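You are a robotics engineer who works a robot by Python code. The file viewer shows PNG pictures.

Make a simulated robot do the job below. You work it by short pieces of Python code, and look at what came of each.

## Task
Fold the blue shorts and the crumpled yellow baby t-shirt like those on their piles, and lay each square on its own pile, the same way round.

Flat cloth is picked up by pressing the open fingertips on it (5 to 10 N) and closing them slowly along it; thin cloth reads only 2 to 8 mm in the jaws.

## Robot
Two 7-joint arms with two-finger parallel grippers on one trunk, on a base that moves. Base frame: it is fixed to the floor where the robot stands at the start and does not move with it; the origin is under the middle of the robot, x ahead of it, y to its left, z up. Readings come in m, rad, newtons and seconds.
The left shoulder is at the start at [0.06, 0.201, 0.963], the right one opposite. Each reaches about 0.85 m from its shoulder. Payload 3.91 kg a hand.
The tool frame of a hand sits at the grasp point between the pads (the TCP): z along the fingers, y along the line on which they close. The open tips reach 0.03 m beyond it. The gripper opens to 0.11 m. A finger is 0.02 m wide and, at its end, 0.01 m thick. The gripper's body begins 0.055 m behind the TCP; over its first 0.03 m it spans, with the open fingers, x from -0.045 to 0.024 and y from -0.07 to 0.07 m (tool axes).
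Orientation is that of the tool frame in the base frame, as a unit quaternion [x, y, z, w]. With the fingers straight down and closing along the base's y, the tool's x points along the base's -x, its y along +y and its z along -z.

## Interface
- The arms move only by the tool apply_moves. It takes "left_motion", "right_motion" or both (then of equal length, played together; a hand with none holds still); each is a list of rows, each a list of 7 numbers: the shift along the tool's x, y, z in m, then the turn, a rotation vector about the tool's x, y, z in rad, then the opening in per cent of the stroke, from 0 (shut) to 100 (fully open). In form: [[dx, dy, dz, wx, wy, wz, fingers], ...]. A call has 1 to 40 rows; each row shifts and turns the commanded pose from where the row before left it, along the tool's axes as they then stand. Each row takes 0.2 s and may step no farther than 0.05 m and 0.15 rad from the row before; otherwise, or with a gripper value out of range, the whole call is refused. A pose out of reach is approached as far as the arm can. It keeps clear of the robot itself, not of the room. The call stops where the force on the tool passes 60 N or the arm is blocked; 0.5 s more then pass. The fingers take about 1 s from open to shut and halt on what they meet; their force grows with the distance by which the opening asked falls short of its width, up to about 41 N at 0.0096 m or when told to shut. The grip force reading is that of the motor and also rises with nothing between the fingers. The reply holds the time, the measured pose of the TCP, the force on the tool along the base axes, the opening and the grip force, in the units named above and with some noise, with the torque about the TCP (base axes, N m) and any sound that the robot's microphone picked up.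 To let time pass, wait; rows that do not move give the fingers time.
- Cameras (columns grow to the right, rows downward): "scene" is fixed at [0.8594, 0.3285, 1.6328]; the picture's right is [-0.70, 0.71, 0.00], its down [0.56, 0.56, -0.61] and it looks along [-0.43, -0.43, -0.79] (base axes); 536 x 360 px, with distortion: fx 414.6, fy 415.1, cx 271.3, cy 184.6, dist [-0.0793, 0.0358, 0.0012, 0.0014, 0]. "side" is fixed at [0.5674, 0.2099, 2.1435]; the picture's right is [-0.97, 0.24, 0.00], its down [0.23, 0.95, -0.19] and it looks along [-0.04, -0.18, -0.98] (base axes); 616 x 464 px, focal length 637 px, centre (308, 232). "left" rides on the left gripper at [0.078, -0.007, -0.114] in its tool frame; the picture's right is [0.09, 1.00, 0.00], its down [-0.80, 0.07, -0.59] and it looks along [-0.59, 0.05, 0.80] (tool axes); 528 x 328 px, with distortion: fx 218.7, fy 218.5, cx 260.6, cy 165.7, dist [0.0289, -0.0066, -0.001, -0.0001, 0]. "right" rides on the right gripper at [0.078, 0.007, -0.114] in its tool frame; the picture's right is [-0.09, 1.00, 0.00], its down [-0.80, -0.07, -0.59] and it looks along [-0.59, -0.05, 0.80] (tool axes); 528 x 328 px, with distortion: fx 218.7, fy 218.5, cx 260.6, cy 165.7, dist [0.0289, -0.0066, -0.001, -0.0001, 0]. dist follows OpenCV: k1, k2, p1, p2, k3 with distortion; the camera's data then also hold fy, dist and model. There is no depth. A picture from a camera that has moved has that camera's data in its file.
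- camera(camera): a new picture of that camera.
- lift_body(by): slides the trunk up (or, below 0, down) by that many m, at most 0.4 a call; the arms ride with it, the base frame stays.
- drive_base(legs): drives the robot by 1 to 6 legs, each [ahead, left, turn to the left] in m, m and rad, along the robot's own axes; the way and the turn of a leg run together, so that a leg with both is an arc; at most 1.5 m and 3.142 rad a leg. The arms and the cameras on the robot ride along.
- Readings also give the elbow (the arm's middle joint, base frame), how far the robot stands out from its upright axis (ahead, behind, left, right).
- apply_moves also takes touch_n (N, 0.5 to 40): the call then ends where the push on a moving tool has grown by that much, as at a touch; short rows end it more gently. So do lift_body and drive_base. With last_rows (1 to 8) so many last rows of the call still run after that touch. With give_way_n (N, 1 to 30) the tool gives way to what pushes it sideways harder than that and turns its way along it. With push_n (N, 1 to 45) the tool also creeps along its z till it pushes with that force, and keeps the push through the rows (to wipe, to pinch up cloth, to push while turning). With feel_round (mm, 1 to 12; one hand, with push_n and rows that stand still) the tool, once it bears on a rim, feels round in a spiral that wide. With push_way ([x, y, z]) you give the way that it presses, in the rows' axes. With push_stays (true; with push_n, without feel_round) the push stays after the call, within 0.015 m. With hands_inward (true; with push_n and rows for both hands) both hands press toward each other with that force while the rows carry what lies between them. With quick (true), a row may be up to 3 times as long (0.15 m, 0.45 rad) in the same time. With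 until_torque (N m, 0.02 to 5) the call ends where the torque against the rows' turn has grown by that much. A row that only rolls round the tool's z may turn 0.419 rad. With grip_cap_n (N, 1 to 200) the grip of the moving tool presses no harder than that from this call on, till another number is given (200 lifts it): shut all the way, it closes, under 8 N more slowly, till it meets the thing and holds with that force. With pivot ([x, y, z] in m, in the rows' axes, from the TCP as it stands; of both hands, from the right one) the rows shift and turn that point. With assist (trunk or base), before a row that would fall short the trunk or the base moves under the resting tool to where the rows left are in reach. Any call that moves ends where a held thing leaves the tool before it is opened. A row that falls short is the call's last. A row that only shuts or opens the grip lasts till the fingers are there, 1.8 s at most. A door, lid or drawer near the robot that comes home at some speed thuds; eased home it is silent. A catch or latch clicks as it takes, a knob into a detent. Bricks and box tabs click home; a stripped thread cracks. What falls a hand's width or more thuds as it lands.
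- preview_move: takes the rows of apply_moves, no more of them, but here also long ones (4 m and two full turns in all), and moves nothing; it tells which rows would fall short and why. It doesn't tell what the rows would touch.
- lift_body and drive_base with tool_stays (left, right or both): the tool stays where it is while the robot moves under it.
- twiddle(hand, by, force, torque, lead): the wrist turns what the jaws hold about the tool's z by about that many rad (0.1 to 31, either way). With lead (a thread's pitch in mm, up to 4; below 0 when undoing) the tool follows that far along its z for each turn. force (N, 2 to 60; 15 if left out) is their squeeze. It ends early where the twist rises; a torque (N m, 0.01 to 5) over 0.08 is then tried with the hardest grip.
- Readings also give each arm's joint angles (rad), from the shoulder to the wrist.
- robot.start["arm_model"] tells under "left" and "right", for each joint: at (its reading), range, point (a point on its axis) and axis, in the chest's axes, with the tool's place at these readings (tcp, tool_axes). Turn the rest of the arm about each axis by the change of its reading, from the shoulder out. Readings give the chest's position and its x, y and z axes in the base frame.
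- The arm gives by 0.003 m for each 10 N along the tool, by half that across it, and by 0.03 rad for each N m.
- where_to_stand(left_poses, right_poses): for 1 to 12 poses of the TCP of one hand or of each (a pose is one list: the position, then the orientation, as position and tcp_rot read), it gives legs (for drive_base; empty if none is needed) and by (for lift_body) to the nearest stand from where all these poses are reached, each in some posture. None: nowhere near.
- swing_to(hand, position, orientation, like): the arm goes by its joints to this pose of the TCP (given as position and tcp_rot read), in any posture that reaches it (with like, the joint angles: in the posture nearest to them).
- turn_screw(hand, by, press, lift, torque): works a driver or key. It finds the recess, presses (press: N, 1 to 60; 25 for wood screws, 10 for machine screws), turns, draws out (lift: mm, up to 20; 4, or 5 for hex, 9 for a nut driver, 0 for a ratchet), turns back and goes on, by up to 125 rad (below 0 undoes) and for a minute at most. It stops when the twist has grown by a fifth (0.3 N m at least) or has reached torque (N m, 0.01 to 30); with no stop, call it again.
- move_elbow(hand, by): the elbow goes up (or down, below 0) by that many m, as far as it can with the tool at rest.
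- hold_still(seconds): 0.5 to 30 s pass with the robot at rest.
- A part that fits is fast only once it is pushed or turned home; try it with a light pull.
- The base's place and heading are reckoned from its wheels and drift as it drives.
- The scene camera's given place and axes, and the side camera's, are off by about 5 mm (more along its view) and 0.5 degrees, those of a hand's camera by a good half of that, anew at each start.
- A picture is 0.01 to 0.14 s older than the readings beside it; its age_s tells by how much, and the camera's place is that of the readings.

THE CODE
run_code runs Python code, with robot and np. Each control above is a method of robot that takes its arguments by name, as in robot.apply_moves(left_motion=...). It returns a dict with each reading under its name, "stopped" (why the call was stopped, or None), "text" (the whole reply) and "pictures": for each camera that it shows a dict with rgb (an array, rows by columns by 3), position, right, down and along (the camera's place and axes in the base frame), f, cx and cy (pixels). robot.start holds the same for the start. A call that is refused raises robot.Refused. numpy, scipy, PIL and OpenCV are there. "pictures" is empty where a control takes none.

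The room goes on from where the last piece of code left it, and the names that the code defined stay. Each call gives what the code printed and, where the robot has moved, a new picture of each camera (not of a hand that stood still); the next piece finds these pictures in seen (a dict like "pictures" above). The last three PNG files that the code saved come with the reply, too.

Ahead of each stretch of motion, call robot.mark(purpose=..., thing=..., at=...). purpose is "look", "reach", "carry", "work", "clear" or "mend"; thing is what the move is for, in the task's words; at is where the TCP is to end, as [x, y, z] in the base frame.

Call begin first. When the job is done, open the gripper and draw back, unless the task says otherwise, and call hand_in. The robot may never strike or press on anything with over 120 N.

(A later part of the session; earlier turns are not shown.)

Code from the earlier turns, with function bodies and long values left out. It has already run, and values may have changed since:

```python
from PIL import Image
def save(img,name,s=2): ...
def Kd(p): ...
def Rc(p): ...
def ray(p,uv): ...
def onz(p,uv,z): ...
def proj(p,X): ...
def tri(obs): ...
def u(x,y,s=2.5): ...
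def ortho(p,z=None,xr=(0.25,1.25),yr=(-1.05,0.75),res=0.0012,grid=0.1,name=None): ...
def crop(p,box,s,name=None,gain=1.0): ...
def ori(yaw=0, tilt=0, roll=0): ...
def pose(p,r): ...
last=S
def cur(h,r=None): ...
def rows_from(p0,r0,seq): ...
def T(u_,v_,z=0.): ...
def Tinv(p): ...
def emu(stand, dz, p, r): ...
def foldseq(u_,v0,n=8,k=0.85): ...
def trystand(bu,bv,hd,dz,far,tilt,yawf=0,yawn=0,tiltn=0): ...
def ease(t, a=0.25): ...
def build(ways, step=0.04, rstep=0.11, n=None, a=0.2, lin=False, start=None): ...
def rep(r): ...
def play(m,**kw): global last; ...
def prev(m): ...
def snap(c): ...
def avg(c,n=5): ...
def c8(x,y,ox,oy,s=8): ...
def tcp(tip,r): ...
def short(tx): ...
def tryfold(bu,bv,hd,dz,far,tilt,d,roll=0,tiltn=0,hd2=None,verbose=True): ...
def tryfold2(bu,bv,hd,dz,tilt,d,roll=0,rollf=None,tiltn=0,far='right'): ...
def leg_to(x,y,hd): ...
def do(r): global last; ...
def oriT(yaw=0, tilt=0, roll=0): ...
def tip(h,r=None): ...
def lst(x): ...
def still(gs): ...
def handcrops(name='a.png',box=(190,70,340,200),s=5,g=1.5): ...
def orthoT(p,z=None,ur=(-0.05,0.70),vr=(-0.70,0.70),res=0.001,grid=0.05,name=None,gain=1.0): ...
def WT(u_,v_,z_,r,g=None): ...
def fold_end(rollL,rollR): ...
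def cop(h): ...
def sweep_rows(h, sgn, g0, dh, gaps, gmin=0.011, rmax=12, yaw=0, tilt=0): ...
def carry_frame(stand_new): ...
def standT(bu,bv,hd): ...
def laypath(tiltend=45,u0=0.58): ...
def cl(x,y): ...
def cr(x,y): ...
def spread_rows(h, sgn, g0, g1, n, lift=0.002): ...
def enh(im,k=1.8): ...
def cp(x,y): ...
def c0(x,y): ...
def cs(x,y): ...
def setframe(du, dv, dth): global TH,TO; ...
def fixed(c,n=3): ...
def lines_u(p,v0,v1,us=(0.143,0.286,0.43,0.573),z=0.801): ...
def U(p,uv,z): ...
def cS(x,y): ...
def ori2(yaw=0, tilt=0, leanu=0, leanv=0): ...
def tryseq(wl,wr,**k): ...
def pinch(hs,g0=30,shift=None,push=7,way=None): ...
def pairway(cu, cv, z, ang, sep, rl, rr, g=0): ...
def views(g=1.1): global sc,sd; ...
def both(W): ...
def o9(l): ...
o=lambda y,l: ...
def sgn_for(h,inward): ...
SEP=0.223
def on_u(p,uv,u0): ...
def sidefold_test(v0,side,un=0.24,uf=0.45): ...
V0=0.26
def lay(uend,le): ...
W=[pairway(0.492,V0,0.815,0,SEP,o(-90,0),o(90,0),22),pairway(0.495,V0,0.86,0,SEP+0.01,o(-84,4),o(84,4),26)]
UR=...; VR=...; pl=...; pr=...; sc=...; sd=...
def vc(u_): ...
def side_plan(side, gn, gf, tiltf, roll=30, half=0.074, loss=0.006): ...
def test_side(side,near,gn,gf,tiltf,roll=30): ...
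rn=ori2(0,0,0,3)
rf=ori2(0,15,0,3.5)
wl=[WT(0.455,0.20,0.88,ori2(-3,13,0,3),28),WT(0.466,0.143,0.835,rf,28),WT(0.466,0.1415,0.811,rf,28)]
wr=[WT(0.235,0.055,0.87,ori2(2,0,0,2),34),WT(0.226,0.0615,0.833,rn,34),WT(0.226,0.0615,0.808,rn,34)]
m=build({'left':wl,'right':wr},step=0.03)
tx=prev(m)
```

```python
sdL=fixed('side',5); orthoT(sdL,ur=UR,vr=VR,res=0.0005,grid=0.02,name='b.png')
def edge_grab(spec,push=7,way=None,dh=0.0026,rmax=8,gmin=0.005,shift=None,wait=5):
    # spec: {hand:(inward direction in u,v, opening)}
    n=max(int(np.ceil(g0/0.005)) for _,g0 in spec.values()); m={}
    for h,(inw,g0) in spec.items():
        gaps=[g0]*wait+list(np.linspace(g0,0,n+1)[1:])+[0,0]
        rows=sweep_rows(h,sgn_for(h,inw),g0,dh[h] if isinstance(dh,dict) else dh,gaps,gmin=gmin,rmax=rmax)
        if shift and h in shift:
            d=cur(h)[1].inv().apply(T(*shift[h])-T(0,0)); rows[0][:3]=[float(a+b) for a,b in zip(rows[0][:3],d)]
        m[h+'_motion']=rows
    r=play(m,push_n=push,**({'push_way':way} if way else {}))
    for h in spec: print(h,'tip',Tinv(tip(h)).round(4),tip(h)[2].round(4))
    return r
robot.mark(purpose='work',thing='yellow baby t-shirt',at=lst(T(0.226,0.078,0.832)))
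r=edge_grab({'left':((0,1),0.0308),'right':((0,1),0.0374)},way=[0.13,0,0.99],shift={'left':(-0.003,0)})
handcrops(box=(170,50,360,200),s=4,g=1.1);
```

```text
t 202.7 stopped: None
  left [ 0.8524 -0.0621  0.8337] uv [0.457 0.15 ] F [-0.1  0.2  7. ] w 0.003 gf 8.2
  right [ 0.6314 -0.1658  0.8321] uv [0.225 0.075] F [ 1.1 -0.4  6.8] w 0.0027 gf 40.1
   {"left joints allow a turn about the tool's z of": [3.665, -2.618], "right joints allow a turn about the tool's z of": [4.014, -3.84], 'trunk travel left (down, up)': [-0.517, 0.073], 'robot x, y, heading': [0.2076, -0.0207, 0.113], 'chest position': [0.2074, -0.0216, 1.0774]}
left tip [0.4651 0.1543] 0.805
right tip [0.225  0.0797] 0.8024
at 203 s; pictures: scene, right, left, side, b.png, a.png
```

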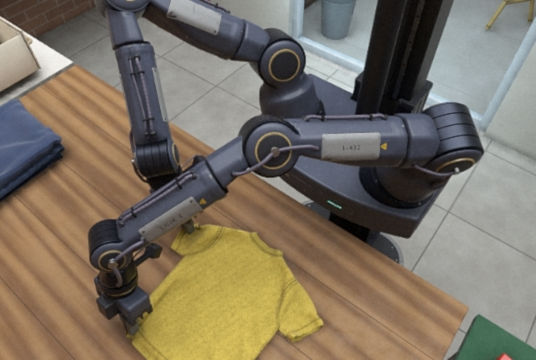

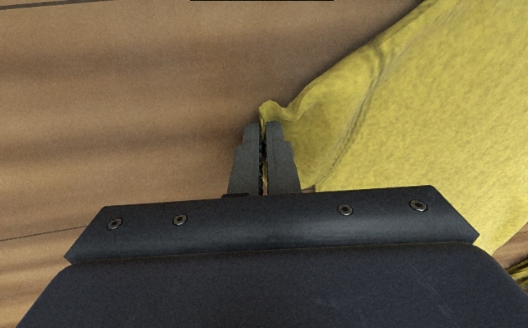

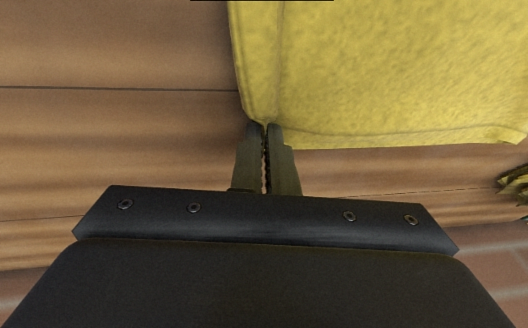

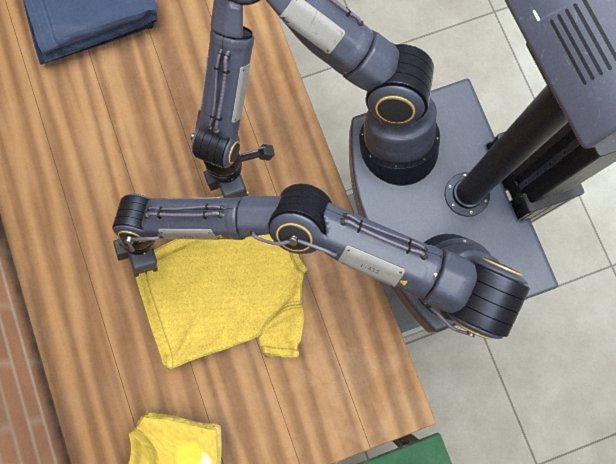

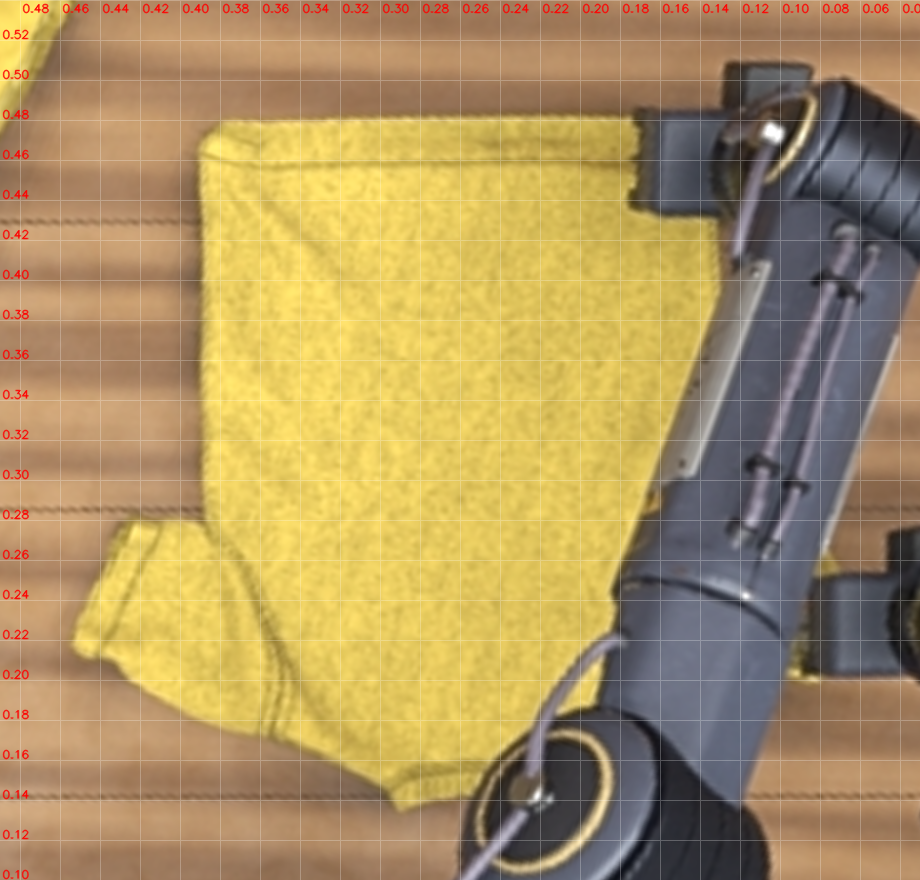

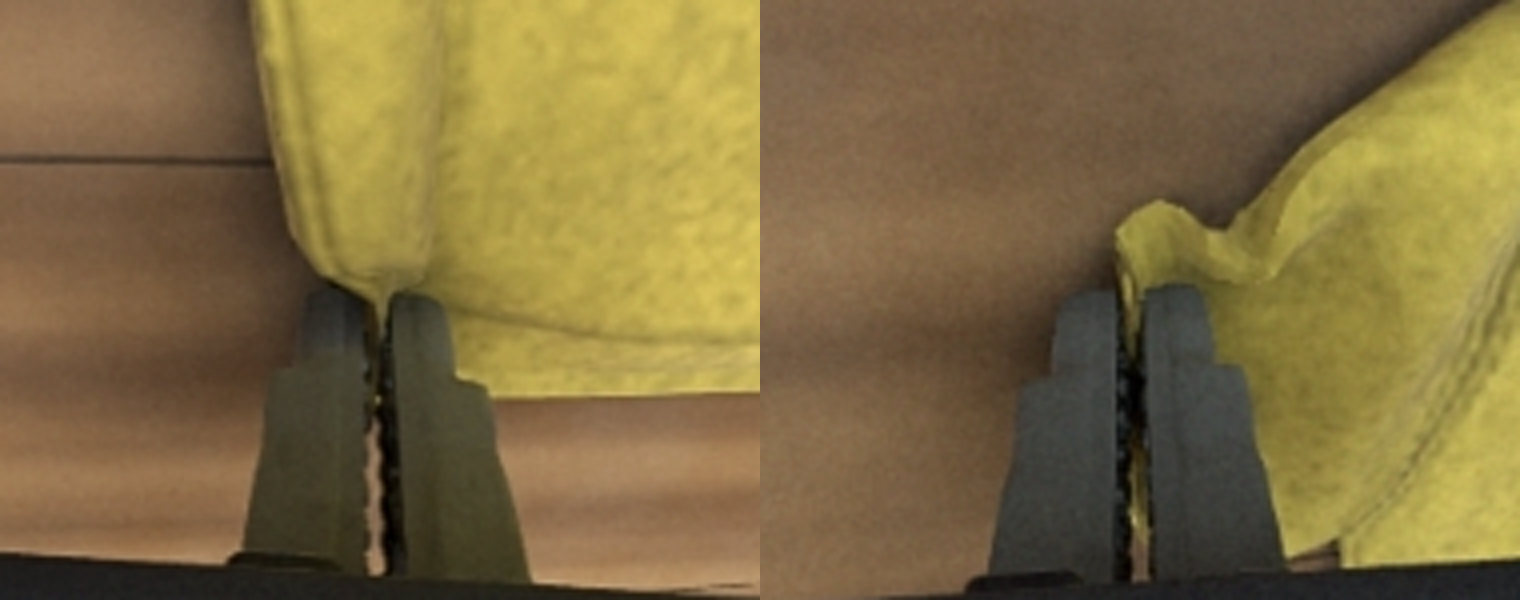

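```python
def vc(u_): return 0.251+0.03*(u_-0.133)
(wn,un,vn),(wf,uf,vf)=side_plan('right',(0.225,0.081),(0.465,0.156),15,30)
print(un,vn,uf,vf)
m=build({'left':wf,'right':wn},step=0.018,rstep=0.07)
tx=prev(m); print(len(m['left_motion']),short(tx))
def top(name='a.png',ur=(0.10,0.54),vr=(0.05,0.49)):
    global sd,sc,pl,pr
    sd=fixed('side',5); sc=fixed('scene',5); pl=avg('left',2); pr=avg('right',2)
    a=orthoT(sd,ur=ur,vr=vr,res=0.0006,grid=0.02,z=0.806); b=orthoT(sc,ur=ur,vr=vr,res=0.0006,grid=0.02,gain=1.1,z=0.806)
    Image.fromarray(np.hstack([a,b])).save(name)
    Image.fromarray(np.hstack([crop(pl,(110,0,410,200),2.5,None,1.1)[::-1,::-1],crop(pr,(110,0,410,200),2.5,None,1.1)[::-1,::-1]])).save('c.png')
if tx.startswith('every'):
    robot.mark(purpose='work',thing='yellow baby t-shirt',at=lst(wn[-1][0]))
    r=play(m); top()
```

```text
0.21982896000000002 0.27251999999999993 0.46349016000000004 0.21192000000000003
21 right hand would fall short: row 12 (row 12: the arm would meet the other arm; short by 0.011 m and 0.035 rad; the last pose is in reach with the trunk moved by -0.05 m)
at 203 s; pictures: scene, side
```

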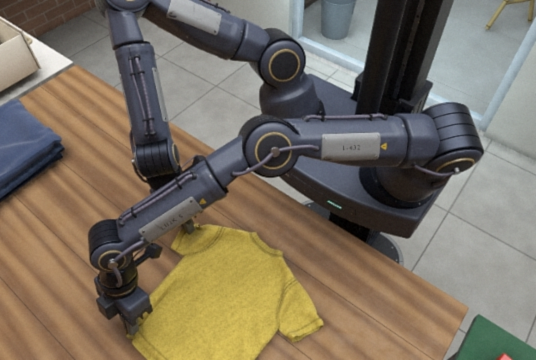

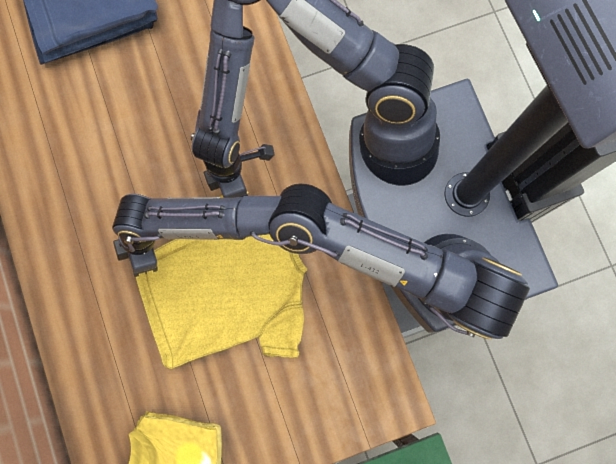

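```python
def side_plan(side,gn,gf,tiltf,rolln=20,rollf=30,half=0.074,loss=0.006,hn=0.08,tiltn=0):
    s=1 if side=='left' else -1
    out=[]; ts=(0.12,0.35,0.6,0.82,0.96,1.0); hs=(0.42,0.85,1.0,0.72,0.36,0.0)
    for (u_,v_),tls,hk,ros in ((gn,[tiltn*x for x in (0.3,0.7,1,1,1,1)],hn,[-8,-8,-6,0,rolln*0.5,rolln]),(gf,[tiltf]*6,0.036,[-3,rollf*0.3,rollf*0.7,rollf,rollf,rollf])):
        vf=vc(u_)+s*half; d=s*(v_-vf); ve=vf-s*(d-loss); ue=u_-0.03*(ve-v_)
        w=[WT(u_+(ue-u_)*t,v_+(ve-v_)*t,0.803+hk*hh+0.011*t+(0.003 if tl else 0),ori2(0,tl,0,s*ro),0) for t,hh,ro,tl in zip(ts,hs,ros,tls)]
        out.append((w,ue,ve))
    return out
for rn_,rf_,tn in [(25,30,0),(15,30,0),(15,35,10),(0,30,0)]:
    (wn,un,vn),(wf,uf,vf)=side_plan('right',(0.225,0.081),(0.465,0.156),15,rn_,rf_,tiltn=tn)
    m=build({'left':wf,'right':wn},step=0.018,rstep=0.07)
    tx=prev(m); print(rn_,rf_,tn,len(m['left_motion']),short(tx))
    if tx.startswith('every'): break
if tx.startswith('every'):
    robot.mark(purpose='work',thing='yellow baby t-shirt',at=lst(wn[-1][0]))
    r=play(m); top()
```

```text
25 30 0 22 every row is in reach
t 208.2 stopped: None
  left [0.8409 0.0149 0.8373] uv [0.456 0.228] F [-0.1 -0.3  0.8] w 0.0027 gf 8.1
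  right [0.5998 0.0421 0.839 ] uv [0.22  0.285] F [-0.2 -0.1  0.9] w 0.0027 gf 39.7
   {"left joints allow a turn about the tool's z of": [3.84, -1.92], "right joints allow a turn about the tool's z of": [2.269, -4.538], 'trunk travel left (down, up)': [-0.517, 0.073], 'robot x, y, heading': [0.2076, -0.0207, 0.113], 'chest position': [0.2083, -0.02, 1.0767]}
at 209 s; pictures: scene, right, left, side, a.png, c.png
```

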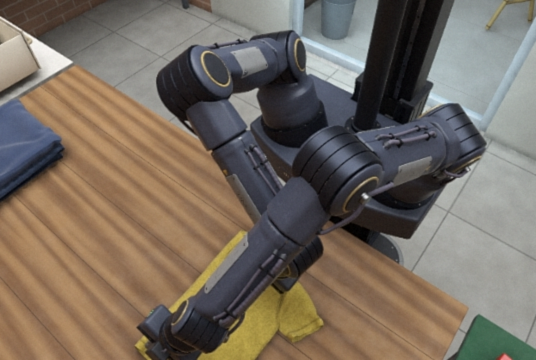

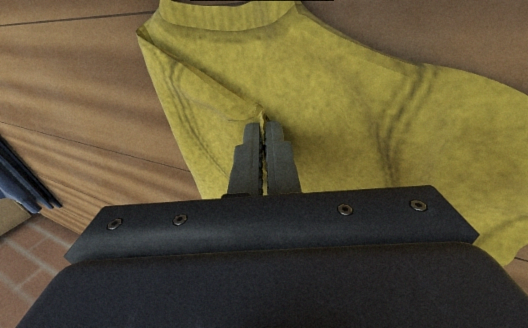

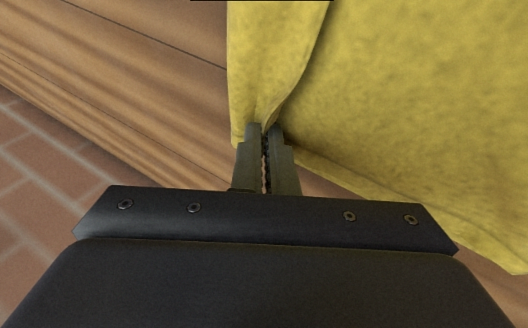

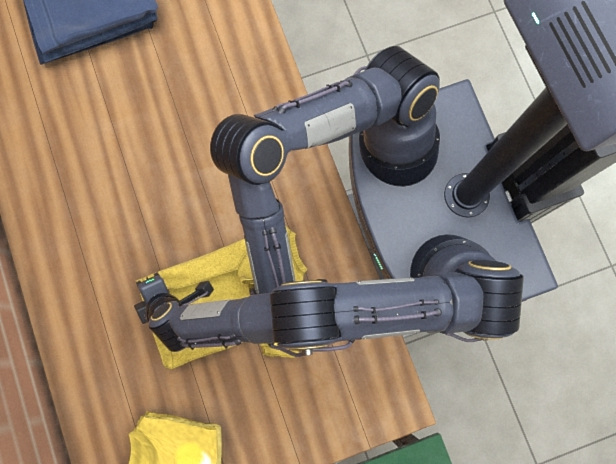

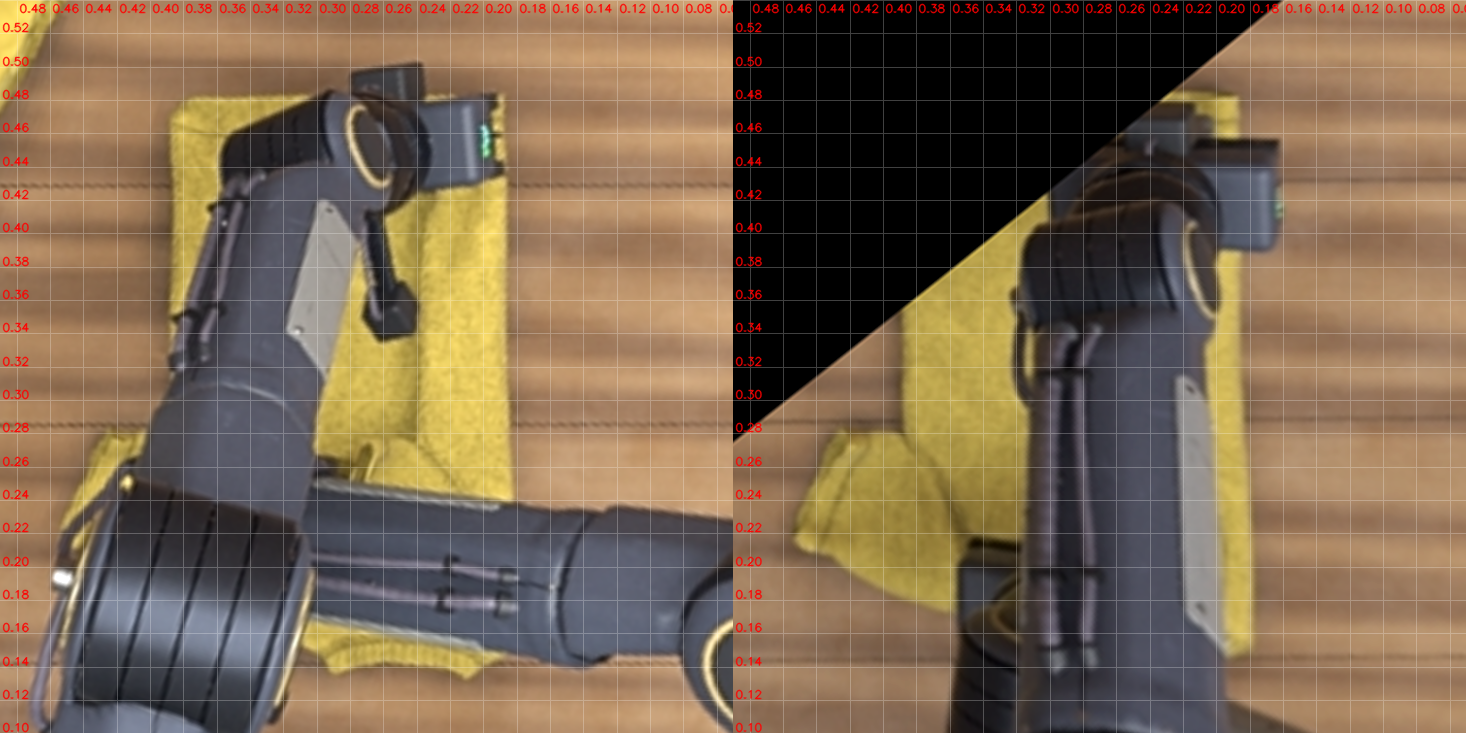

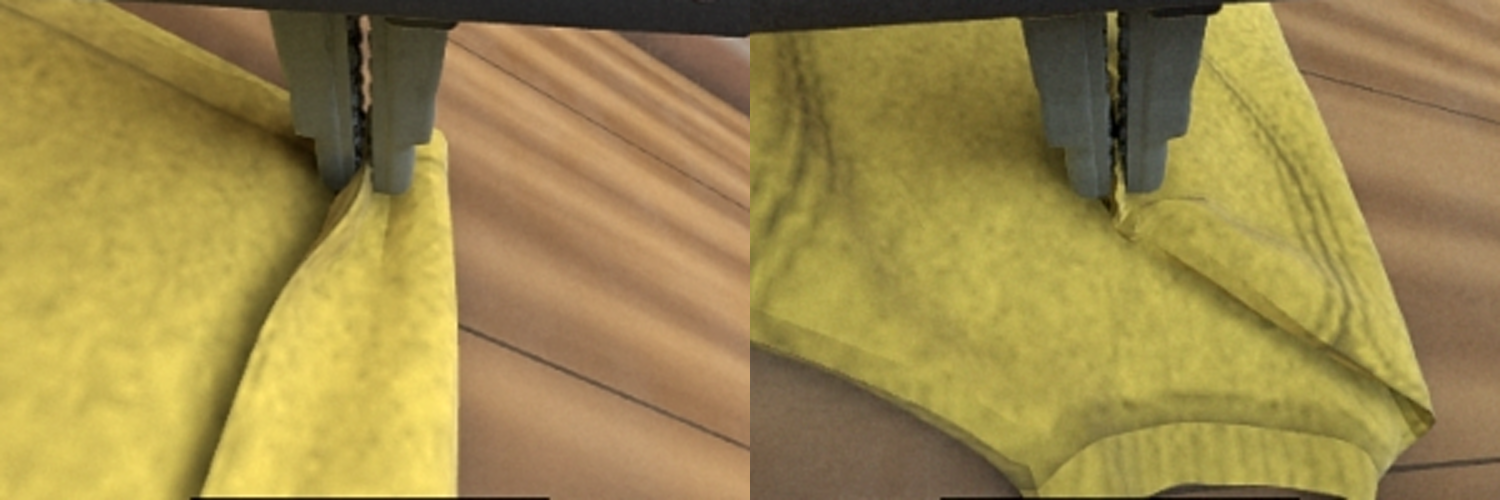

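```python
robot.mark(purpose='clear',thing='yellow baby t-shirt',at=lst(T(0.27,0.12,0.95)))
m=build({'left':[WT(uf,vf+0.008,0.819,ori2(0,15,0,-18),17)],'right':[WT(un,vn+0.008,0.816,ori2(0,0,0,-14),17)]},n=3,a=0)
r=play(m)
wl=[WT(uf,vf+0.032,0.816,ori2(0,15,0,-10),17),WT(uf-0.005,vf+0.05,0.85,ori2(0,14,0,-10),20),WT(0.42,0.36,0.91,ori2(0,10,0,-8),28),WT(0.30,0.47,0.92,ori2(0,2,0,-5),34)]
wr=[WT(un,vn+0.038,0.813,ori2(0,0,0,-5),17),WT(un,vn+0.04,0.84,ori2(0,0,0,3),20),WT(0.27,0.20,0.89,ori2(0,3,0,8),28),WT(0.40,0.14,0.93,ori2(0,10,0,5),28)]
m=build({'left':wl,'right':wr},step=0.025,rstep=0.09)
tx=prev(m); print(len(m['left_motion']),short(tx))
if tx.startswith('every'):
    r=play(m); top()
```

```text
t 210.2 stopped: None
  left [0.84   0.0151 0.8467] uv [0.455 0.228] F [-0.4 -0.3 -0.1] w 0.0186 gf 0.2
  right [0.5991 0.0436 0.8452] uv [0.219 0.287] F [0.2 0.  0. ] w 0.019 gf 0.1
   {"left joints allow a turn about the tool's z of": [3.84, -0.524], "right joints allow a turn about the tool's z of": [1.745, -4.538], 'trunk travel left (down, up)': [-0.517, 0.073], 'robot x, y, heading': [0.2076, -0.0207, 0.113], 'chest position': [0.2083, -0.0204, 1.0763]}
19 every row is in reach
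t 215.1 stopped: None
  left [0.6545 0.2372 0.9496] uv [0.299 0.472] F [ 0.1 -0.2  0.2] w 0.0376 gf 0.1
  right [ 0.792  -0.0822  0.9586] uv [0.395 0.138] F [-0.1 -0.2  0.2] w 0.03 gf 0.1
   {"left joints allow a turn about the tool's z of": [3.665, -3.84], "right joints allow a turn about the tool's z of": [3.491, -3.84], 'trunk travel left (down, up)': [-0.517, 0.073], 'robot x, y, heading': [0.2076, -0.0207, 0.113], 'chest position': [0.208, -0.0204, 1.0774]}
at 215 s; pictures: scene, right, left, side, a.png, c.png
```

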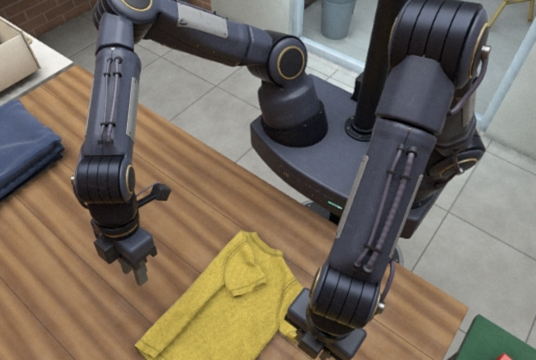

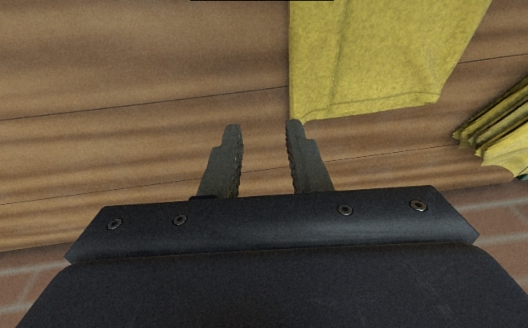

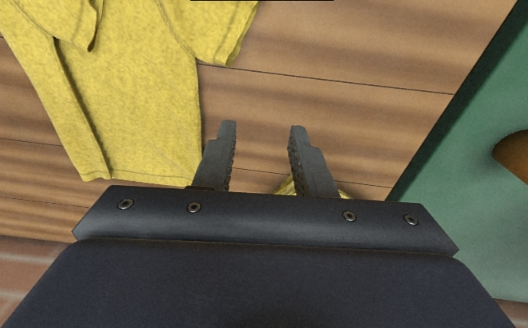

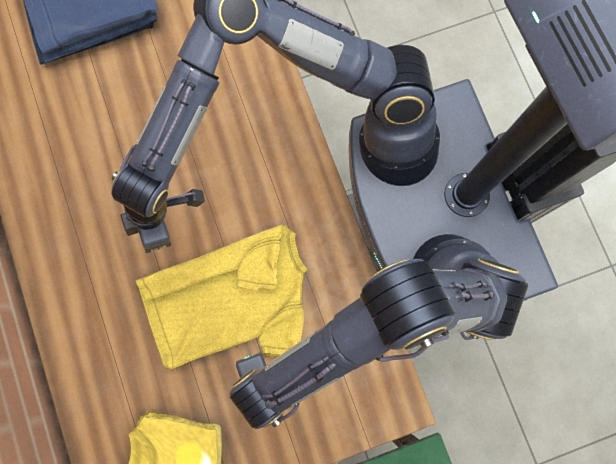

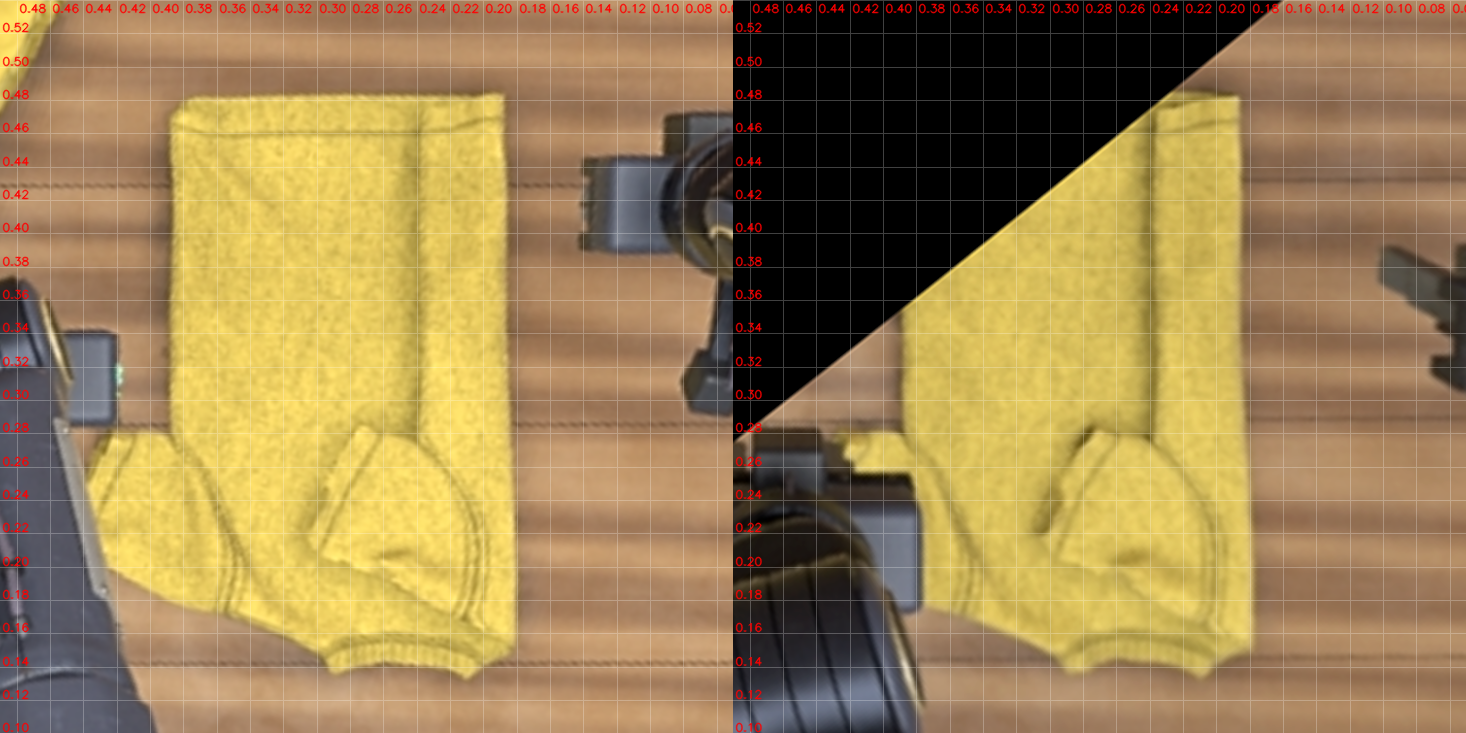

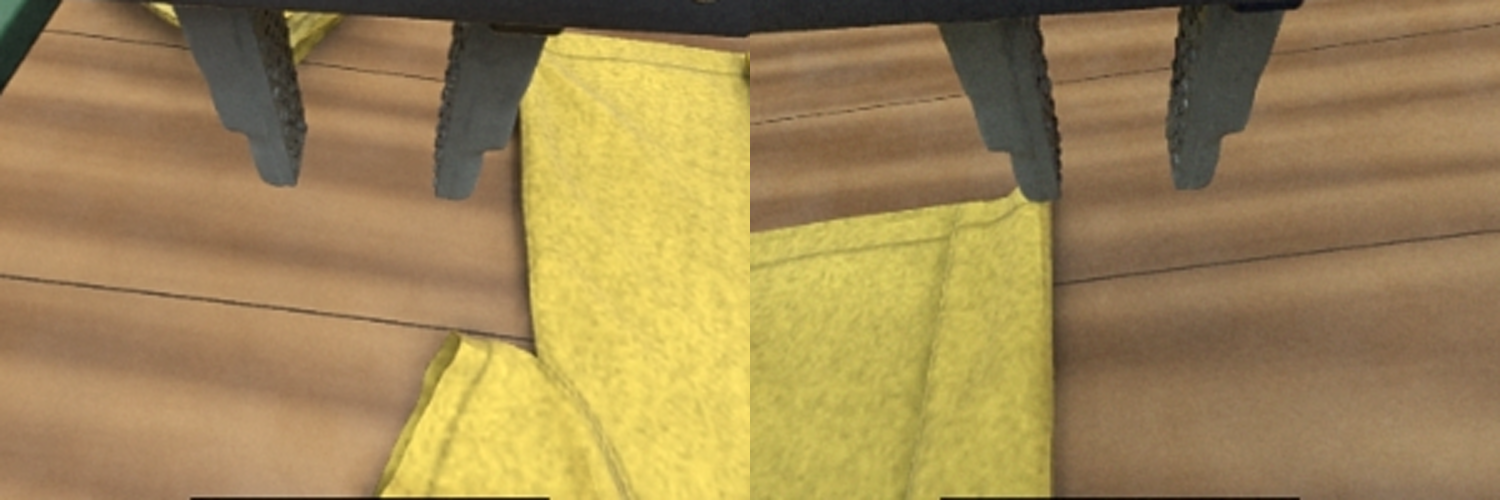

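```python
rn=ori2(0,0,0,-3); rf=ori2(0,15,0,-3.5)
wl=[WT(0.235,0.45,0.87,ori2(0,0,0,-3),34),WT(0.226,0.4415,0.833,rn,34),WT(0.226,0.4415,0.808,rn,34)]
wr=[WT(0.452,0.33,0.885,ori2(0,14,0,-2),28),WT(0.462,0.378,0.835,rf,28),WT(0.462,0.3795,0.811,rf,28)]
m=build({'left':wl,'right':wr},step=0.03)
tx=prev(m); print(len(m['left_motion']),short(tx))
if tx.startswith('every'):
    robot.mark(purpose='reach',thing='yellow baby t-shirt',at=lst(wl[-1][0]-[0,0,0.006]))
    r=play(m)
    print(Tinv(tip('left')),Tinv(tip('right')),tip('left')[2],tip('right')[2])
    handcrops(box=(170,50,360,200),s=4,g=1.1)
```

```text
13 every row is in reach
t 218.8 stopped: None
  left [0.5856 0.2002 0.838 ] uv [0.226 0.444] F [0.  0.1 0.3] w 0.0376 gf 0.0
  right [0.8214 0.1658 0.8398] uv [0.455 0.38 ] F [-0.2  0.2  0.2] w 0.03 gf 0.2
   {"left joints allow a turn about the tool's z of": [4.014, -4.014], "right joints allow a turn about the tool's z of": [2.094, -3.84], 'trunk travel left (down, up)': [-0.517, 0.073], 'robot x, y, heading': [0.2076, -0.0207, 0.113], 'chest position': [0.2081, -0.0196, 1.076]}
[0.22579928 0.44247873] [0.46310778 0.37830053] 0.8080442540671167 0.810898115243939
at 219 s; pictures: scene, right, left, side, a.png
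```

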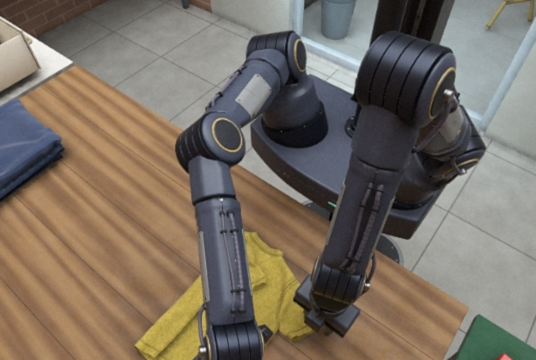

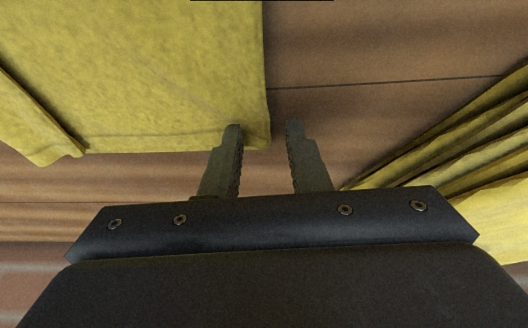

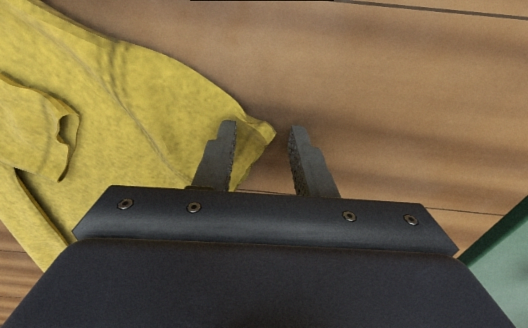

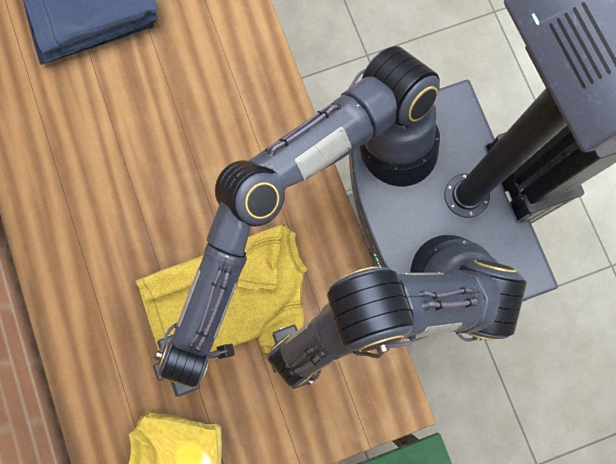

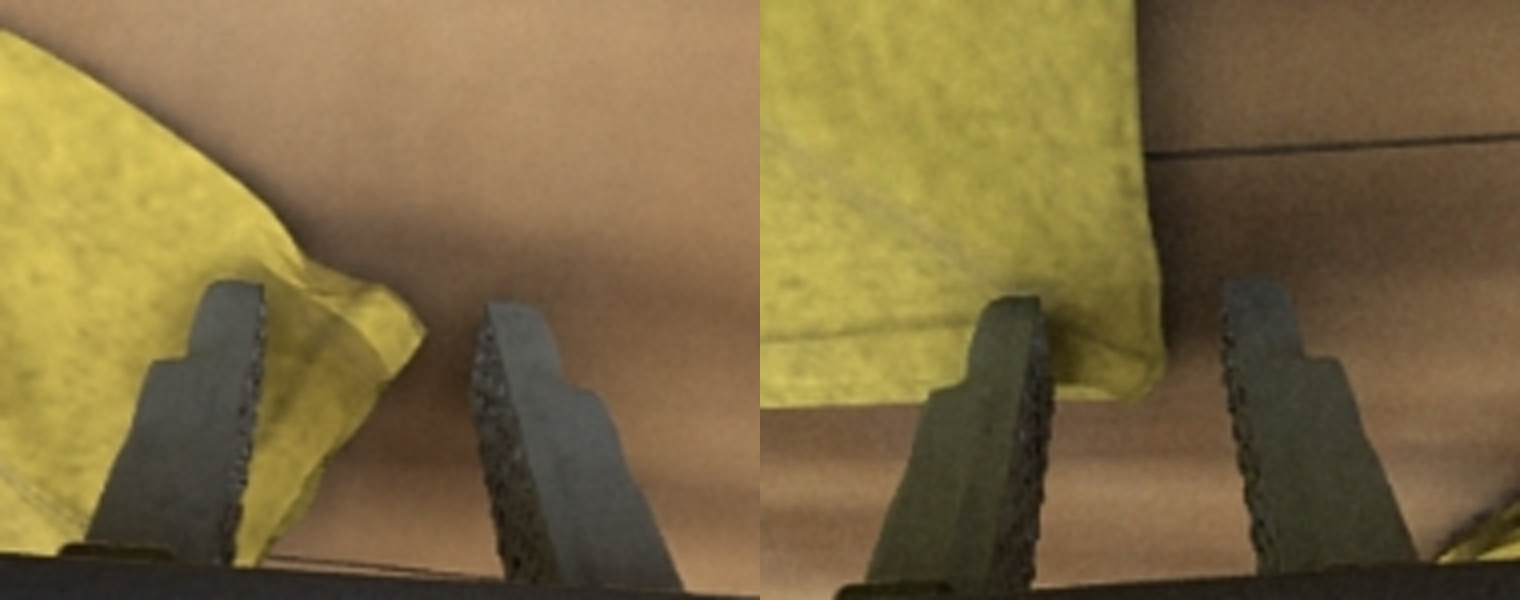

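```python
robot.mark(purpose='work',thing='yellow baby t-shirt',at=lst(T(0.226,0.424,0.832)))
r=edge_grab({'left':((0,-1),0.0374),'right':((0,-1),0.0308)},way=[0.13,0,0.99],shift={'left':(0.001,-0.002),'right':(0,-0.003)})
handcrops('b.png',box=(170,50,360,200),s=4,g=1.1)
gn=Tinv(tip('left'))-[0,0.0015]; gf=Tinv(tip('right'))-[0,0.0015]
ok=last['left_grip_width']>0.0015 and last['right_grip_width']>0.0015
for rn_,rf_,tn in [(25,30,0),(15,30,0),(15,35,10),(0,30,0)]:
    (wn,un,vn),(wf,uf,vf)=side_plan('left',gn,gf,15,rn_,rf_,tiltn=tn,loss=0.005)
    wn[-1]=WT(un,vn,0.818,ori2(0,tn,0,rn_),0); wf[-1]=WT(uf,vf,0.8185,ori2(0,15,0,rf_),0)
    m=build({'left':wn,'right':wf},step=0.018,rstep=0.07)
    tx=prev(m); print(rn_,rf_,tn,un,vn,uf,vf,len(m['left_motion']),short(tx))
    if tx.startswith('every'): break
if ok and tx.startswith('every'):
    robot.mark(purpose='work',thing='yellow baby t-shirt',at=lst(wn[-1][0]))
    r=play(m); top()
```

```text
t 226.8 stopped: None
  left [0.588  0.1846 0.832 ] uv [0.226 0.428] F [ 0.4 -0.5  7.3] w 0.0027 gf 41.2
  right [0.824  0.1516 0.834 ] uv [0.456 0.366] F [-0.7  1.8  6.9] w 0.003 gf 8.3
   {"left joints allow a turn about the tool's z of": [4.014, -4.014], "right joints allow a turn about the tool's z of": [2.094, -3.84], 'trunk travel left (down, up)': [-0.517, 0.073], 'robot x, y, heading': [0.2076, -0.0207, 0.113], 'chest position': [0.2073, -0.0197, 1.076]}
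left tip [0.2262 0.4241] 0.8023
right tip [0.464  0.3619] 0.8053
25 30 0 0.23170440241524579 0.23796092710873595 0.465400594666502 0.314501959280116 22 every row is in reach
t 232.2 stopped: None
  left [ 0.6192 -0.0165  0.843 ] uv [0.232 0.225] F [0.4 0.3 0.2] w 0.0027 gf 40.5
  right [0.8336 0.0863 0.8403] uv [0.457 0.3  ] F [0.  0.  0.6] w 0.003 gf 7.5
   {"left joints allow a turn about the tool's z of": [4.363, -1.745], "right joints allow a turn about the tool's z of": [2.967, -3.84], 'trunk travel left (down, up)': [-0.517, 0.073], 'robot x, y, heading': [0.2076, -0.0207, 0.113], 'chest position': [0.2081, -0.0211, 1.0763]}
at 232 s; pictures: scene, right, left, side, b.png, a.png, c.png
```

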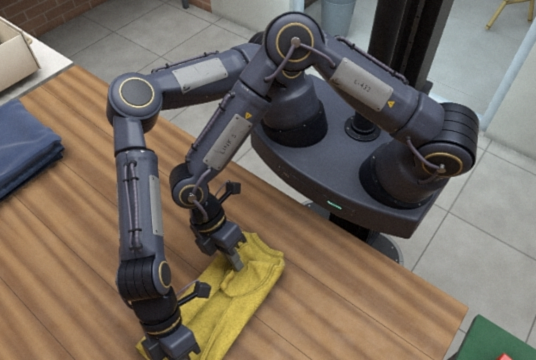

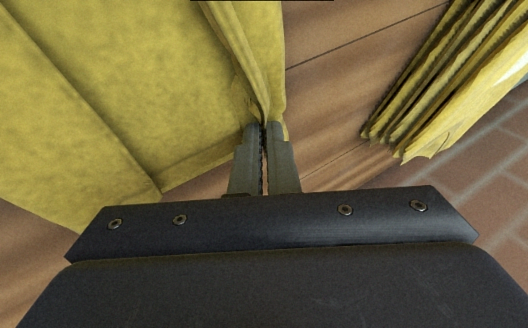

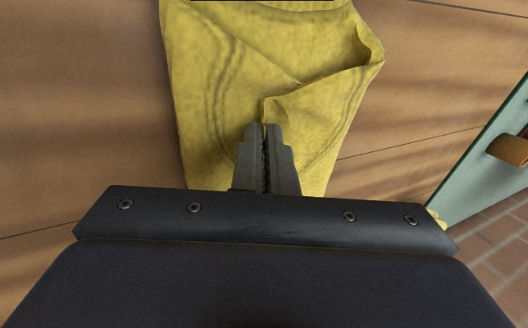

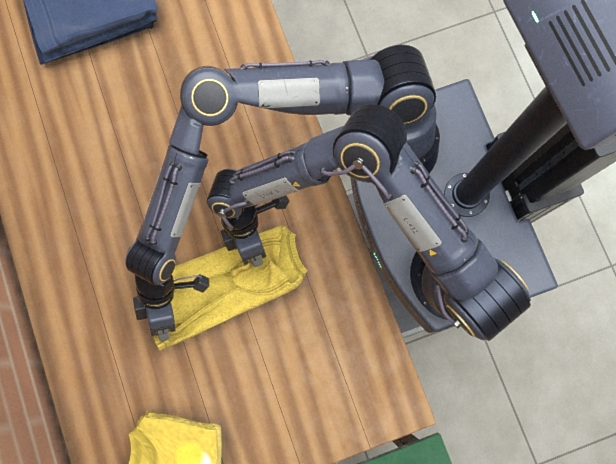

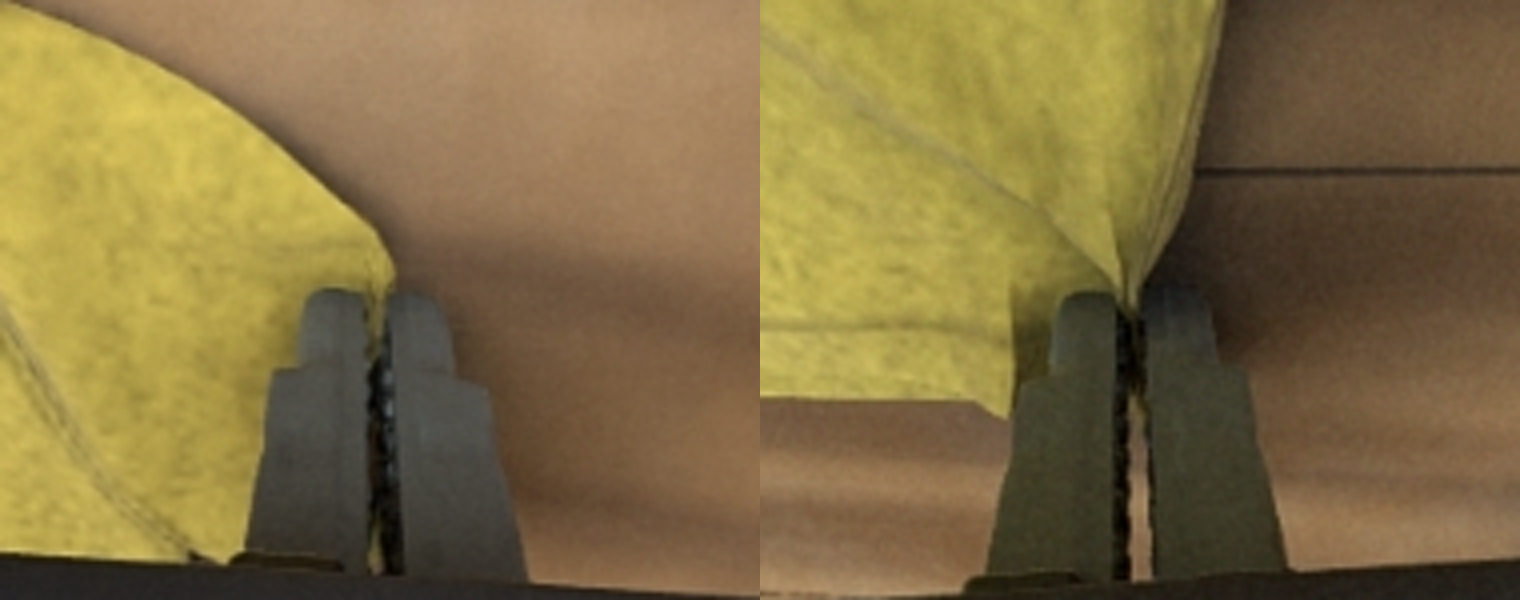

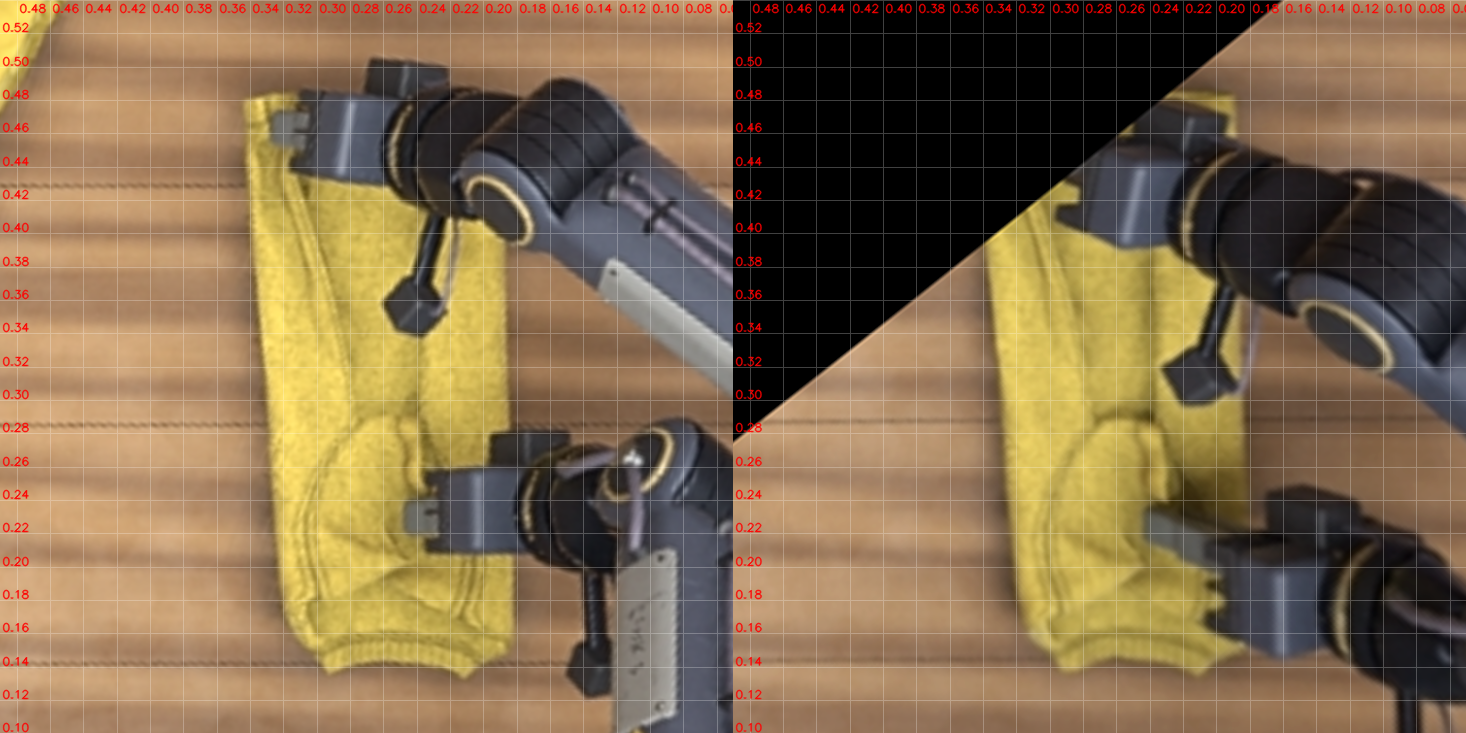

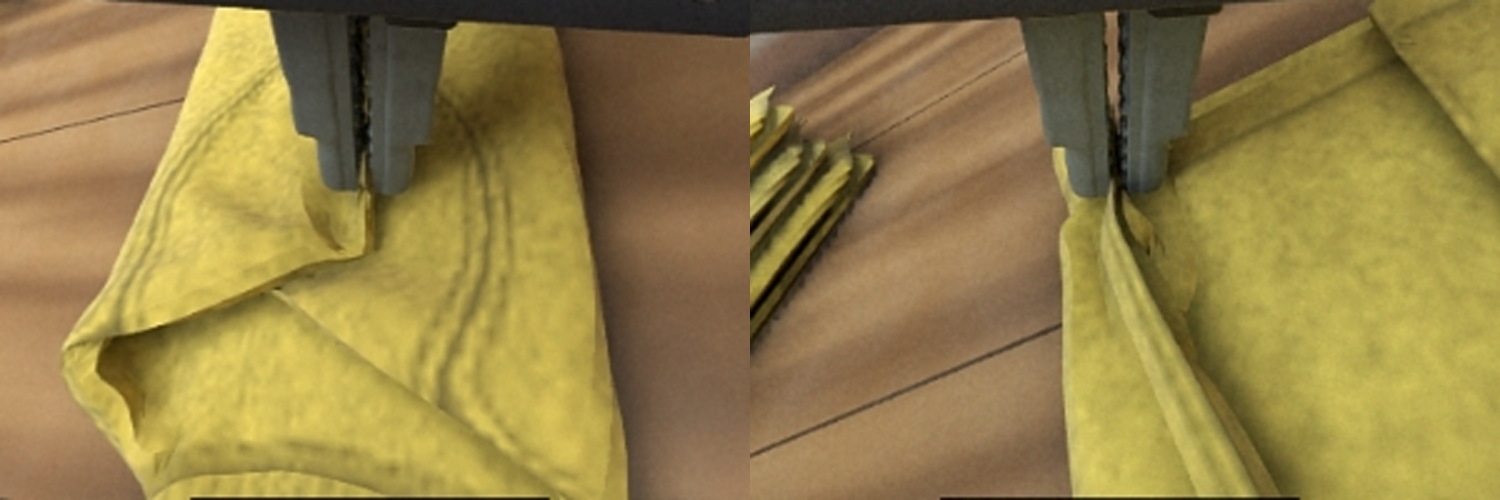

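```python
robot.mark(purpose='work',thing='yellow baby t-shirt',at=lst(T(uf,vf-0.015,0.845)))
un2,vn2,vf2=un-0.005,vn+0.003,vf-0.015
r=play(build({'left':[WT(un2,vn2,0.818,ori2(0,0,0,22),0)],'right':[WT(uf,vf2,0.818,ori2(0,15,0,28),0)]},n=3,a=0.3))
robot.mark(purpose='clear',thing='yellow baby t-shirt',at=lst(T(0.33,0.42,0.95)))
r=play(build({'right':[WT(uf,vf2-0.008,0.819,ori2(0,15,0,18),17)],'left':[WT(un2,vn2-0.008,0.819,ori2(0,0,0,14),17)]},n=3,a=0))
wr=[WT(uf,vf2-0.032,0.816,ori2(0,15,0,10),17),WT(uf,vf2-0.05,0.85,ori2(3,14,0,10),20),WT(0.46,0.17,0.90,ori2(25,0,12,8),28),WT(0.45,0.10,0.93,ori2(60,0,10,8),31)]
wl=[WT(un2,vn2-0.036,0.816,ori2(0,0,0,5),17),WT(un2,vn2-0.038,0.845,ori2(0,0,0,-3),20),WT(0.28,0.33,0.90,ori2(-15,0,3,-8),28),WT(0.40,0.43,0.94,ori2(-55,0,8,-8),31)]
m=build({'left':wl,'right':wr},step=0.025,rstep=0.1)
tx=prev(m); print(len(m['left_motion']),short(tx))
if tx.startswith('every'):
    r=play(m); top()
```

```text
t 233.3 stopped: None
  left [ 0.613  -0.0122  0.8459] uv [0.226 0.23 ] F [ 0.5  0.2 -0.3] w 0.0027 gf 41.3
  right [0.8347 0.0727 0.8435] uv [0.457 0.286] F [0.2 0.2 0.1] w 0.003 gf 7.2
   {"left joints allow a turn about the tool's z of": [4.363, -1.92], "right joints allow a turn about the tool's z of": [3.142, -3.84], 'trunk travel left (down, up)': [-0.517, 0.073], 'robot x, y, heading': [0.2076, -0.0207, 0.113], 'chest position': [0.2081, -0.0212, 1.0763]}
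t 234.4 stopped: None
  left [ 0.6143 -0.0162  0.8483] uv [0.227 0.226] F [ 0.1  0.1 -0.4] w 0.0186 gf 0.1
  right [0.8368 0.0688 0.8468] uv [0.458 0.282] F [ 0.5 -0.1  0.4] w 0.019 gf 0.0
   {"left joints allow a turn about the tool's z of": [4.363, -2.618], "right joints allow a turn about the tool's z of": [2.793, -3.84], 'trunk travel left (down, up)': [-0.517, 0.073], 'robot x, y, heading': [0.2076, -0.0207, 0.113], 'chest position': [0.2081, -0.021, 1.0763]}
21 every row is in reach
t 239.1 stopped: None
  left [0.7556 0.2134 0.9681] uv [0.396 0.436] F [-0.2 -0.1  0.1] w 0.0346 gf 0.0
  right [ 0.8476 -0.1168  0.9589] uv [0.446 0.097] F [ 0.2 -0.1  0.4] w 0.0342 gf 0.1
   {"left joints allow a turn about the tool's z of": [2.618, -4.538], "right joints allow a turn about the tool's z of": [4.538, -2.443], 'trunk travel left (down, up)': [-0.517, 0.073], 'robot x, y, heading': [0.2076, -0.0207, 0.113], 'chest position': [0.2084, -0.0205, 1.0764]}
at 239 s; pictures: scene, right, left, side, a.png, c.png
```

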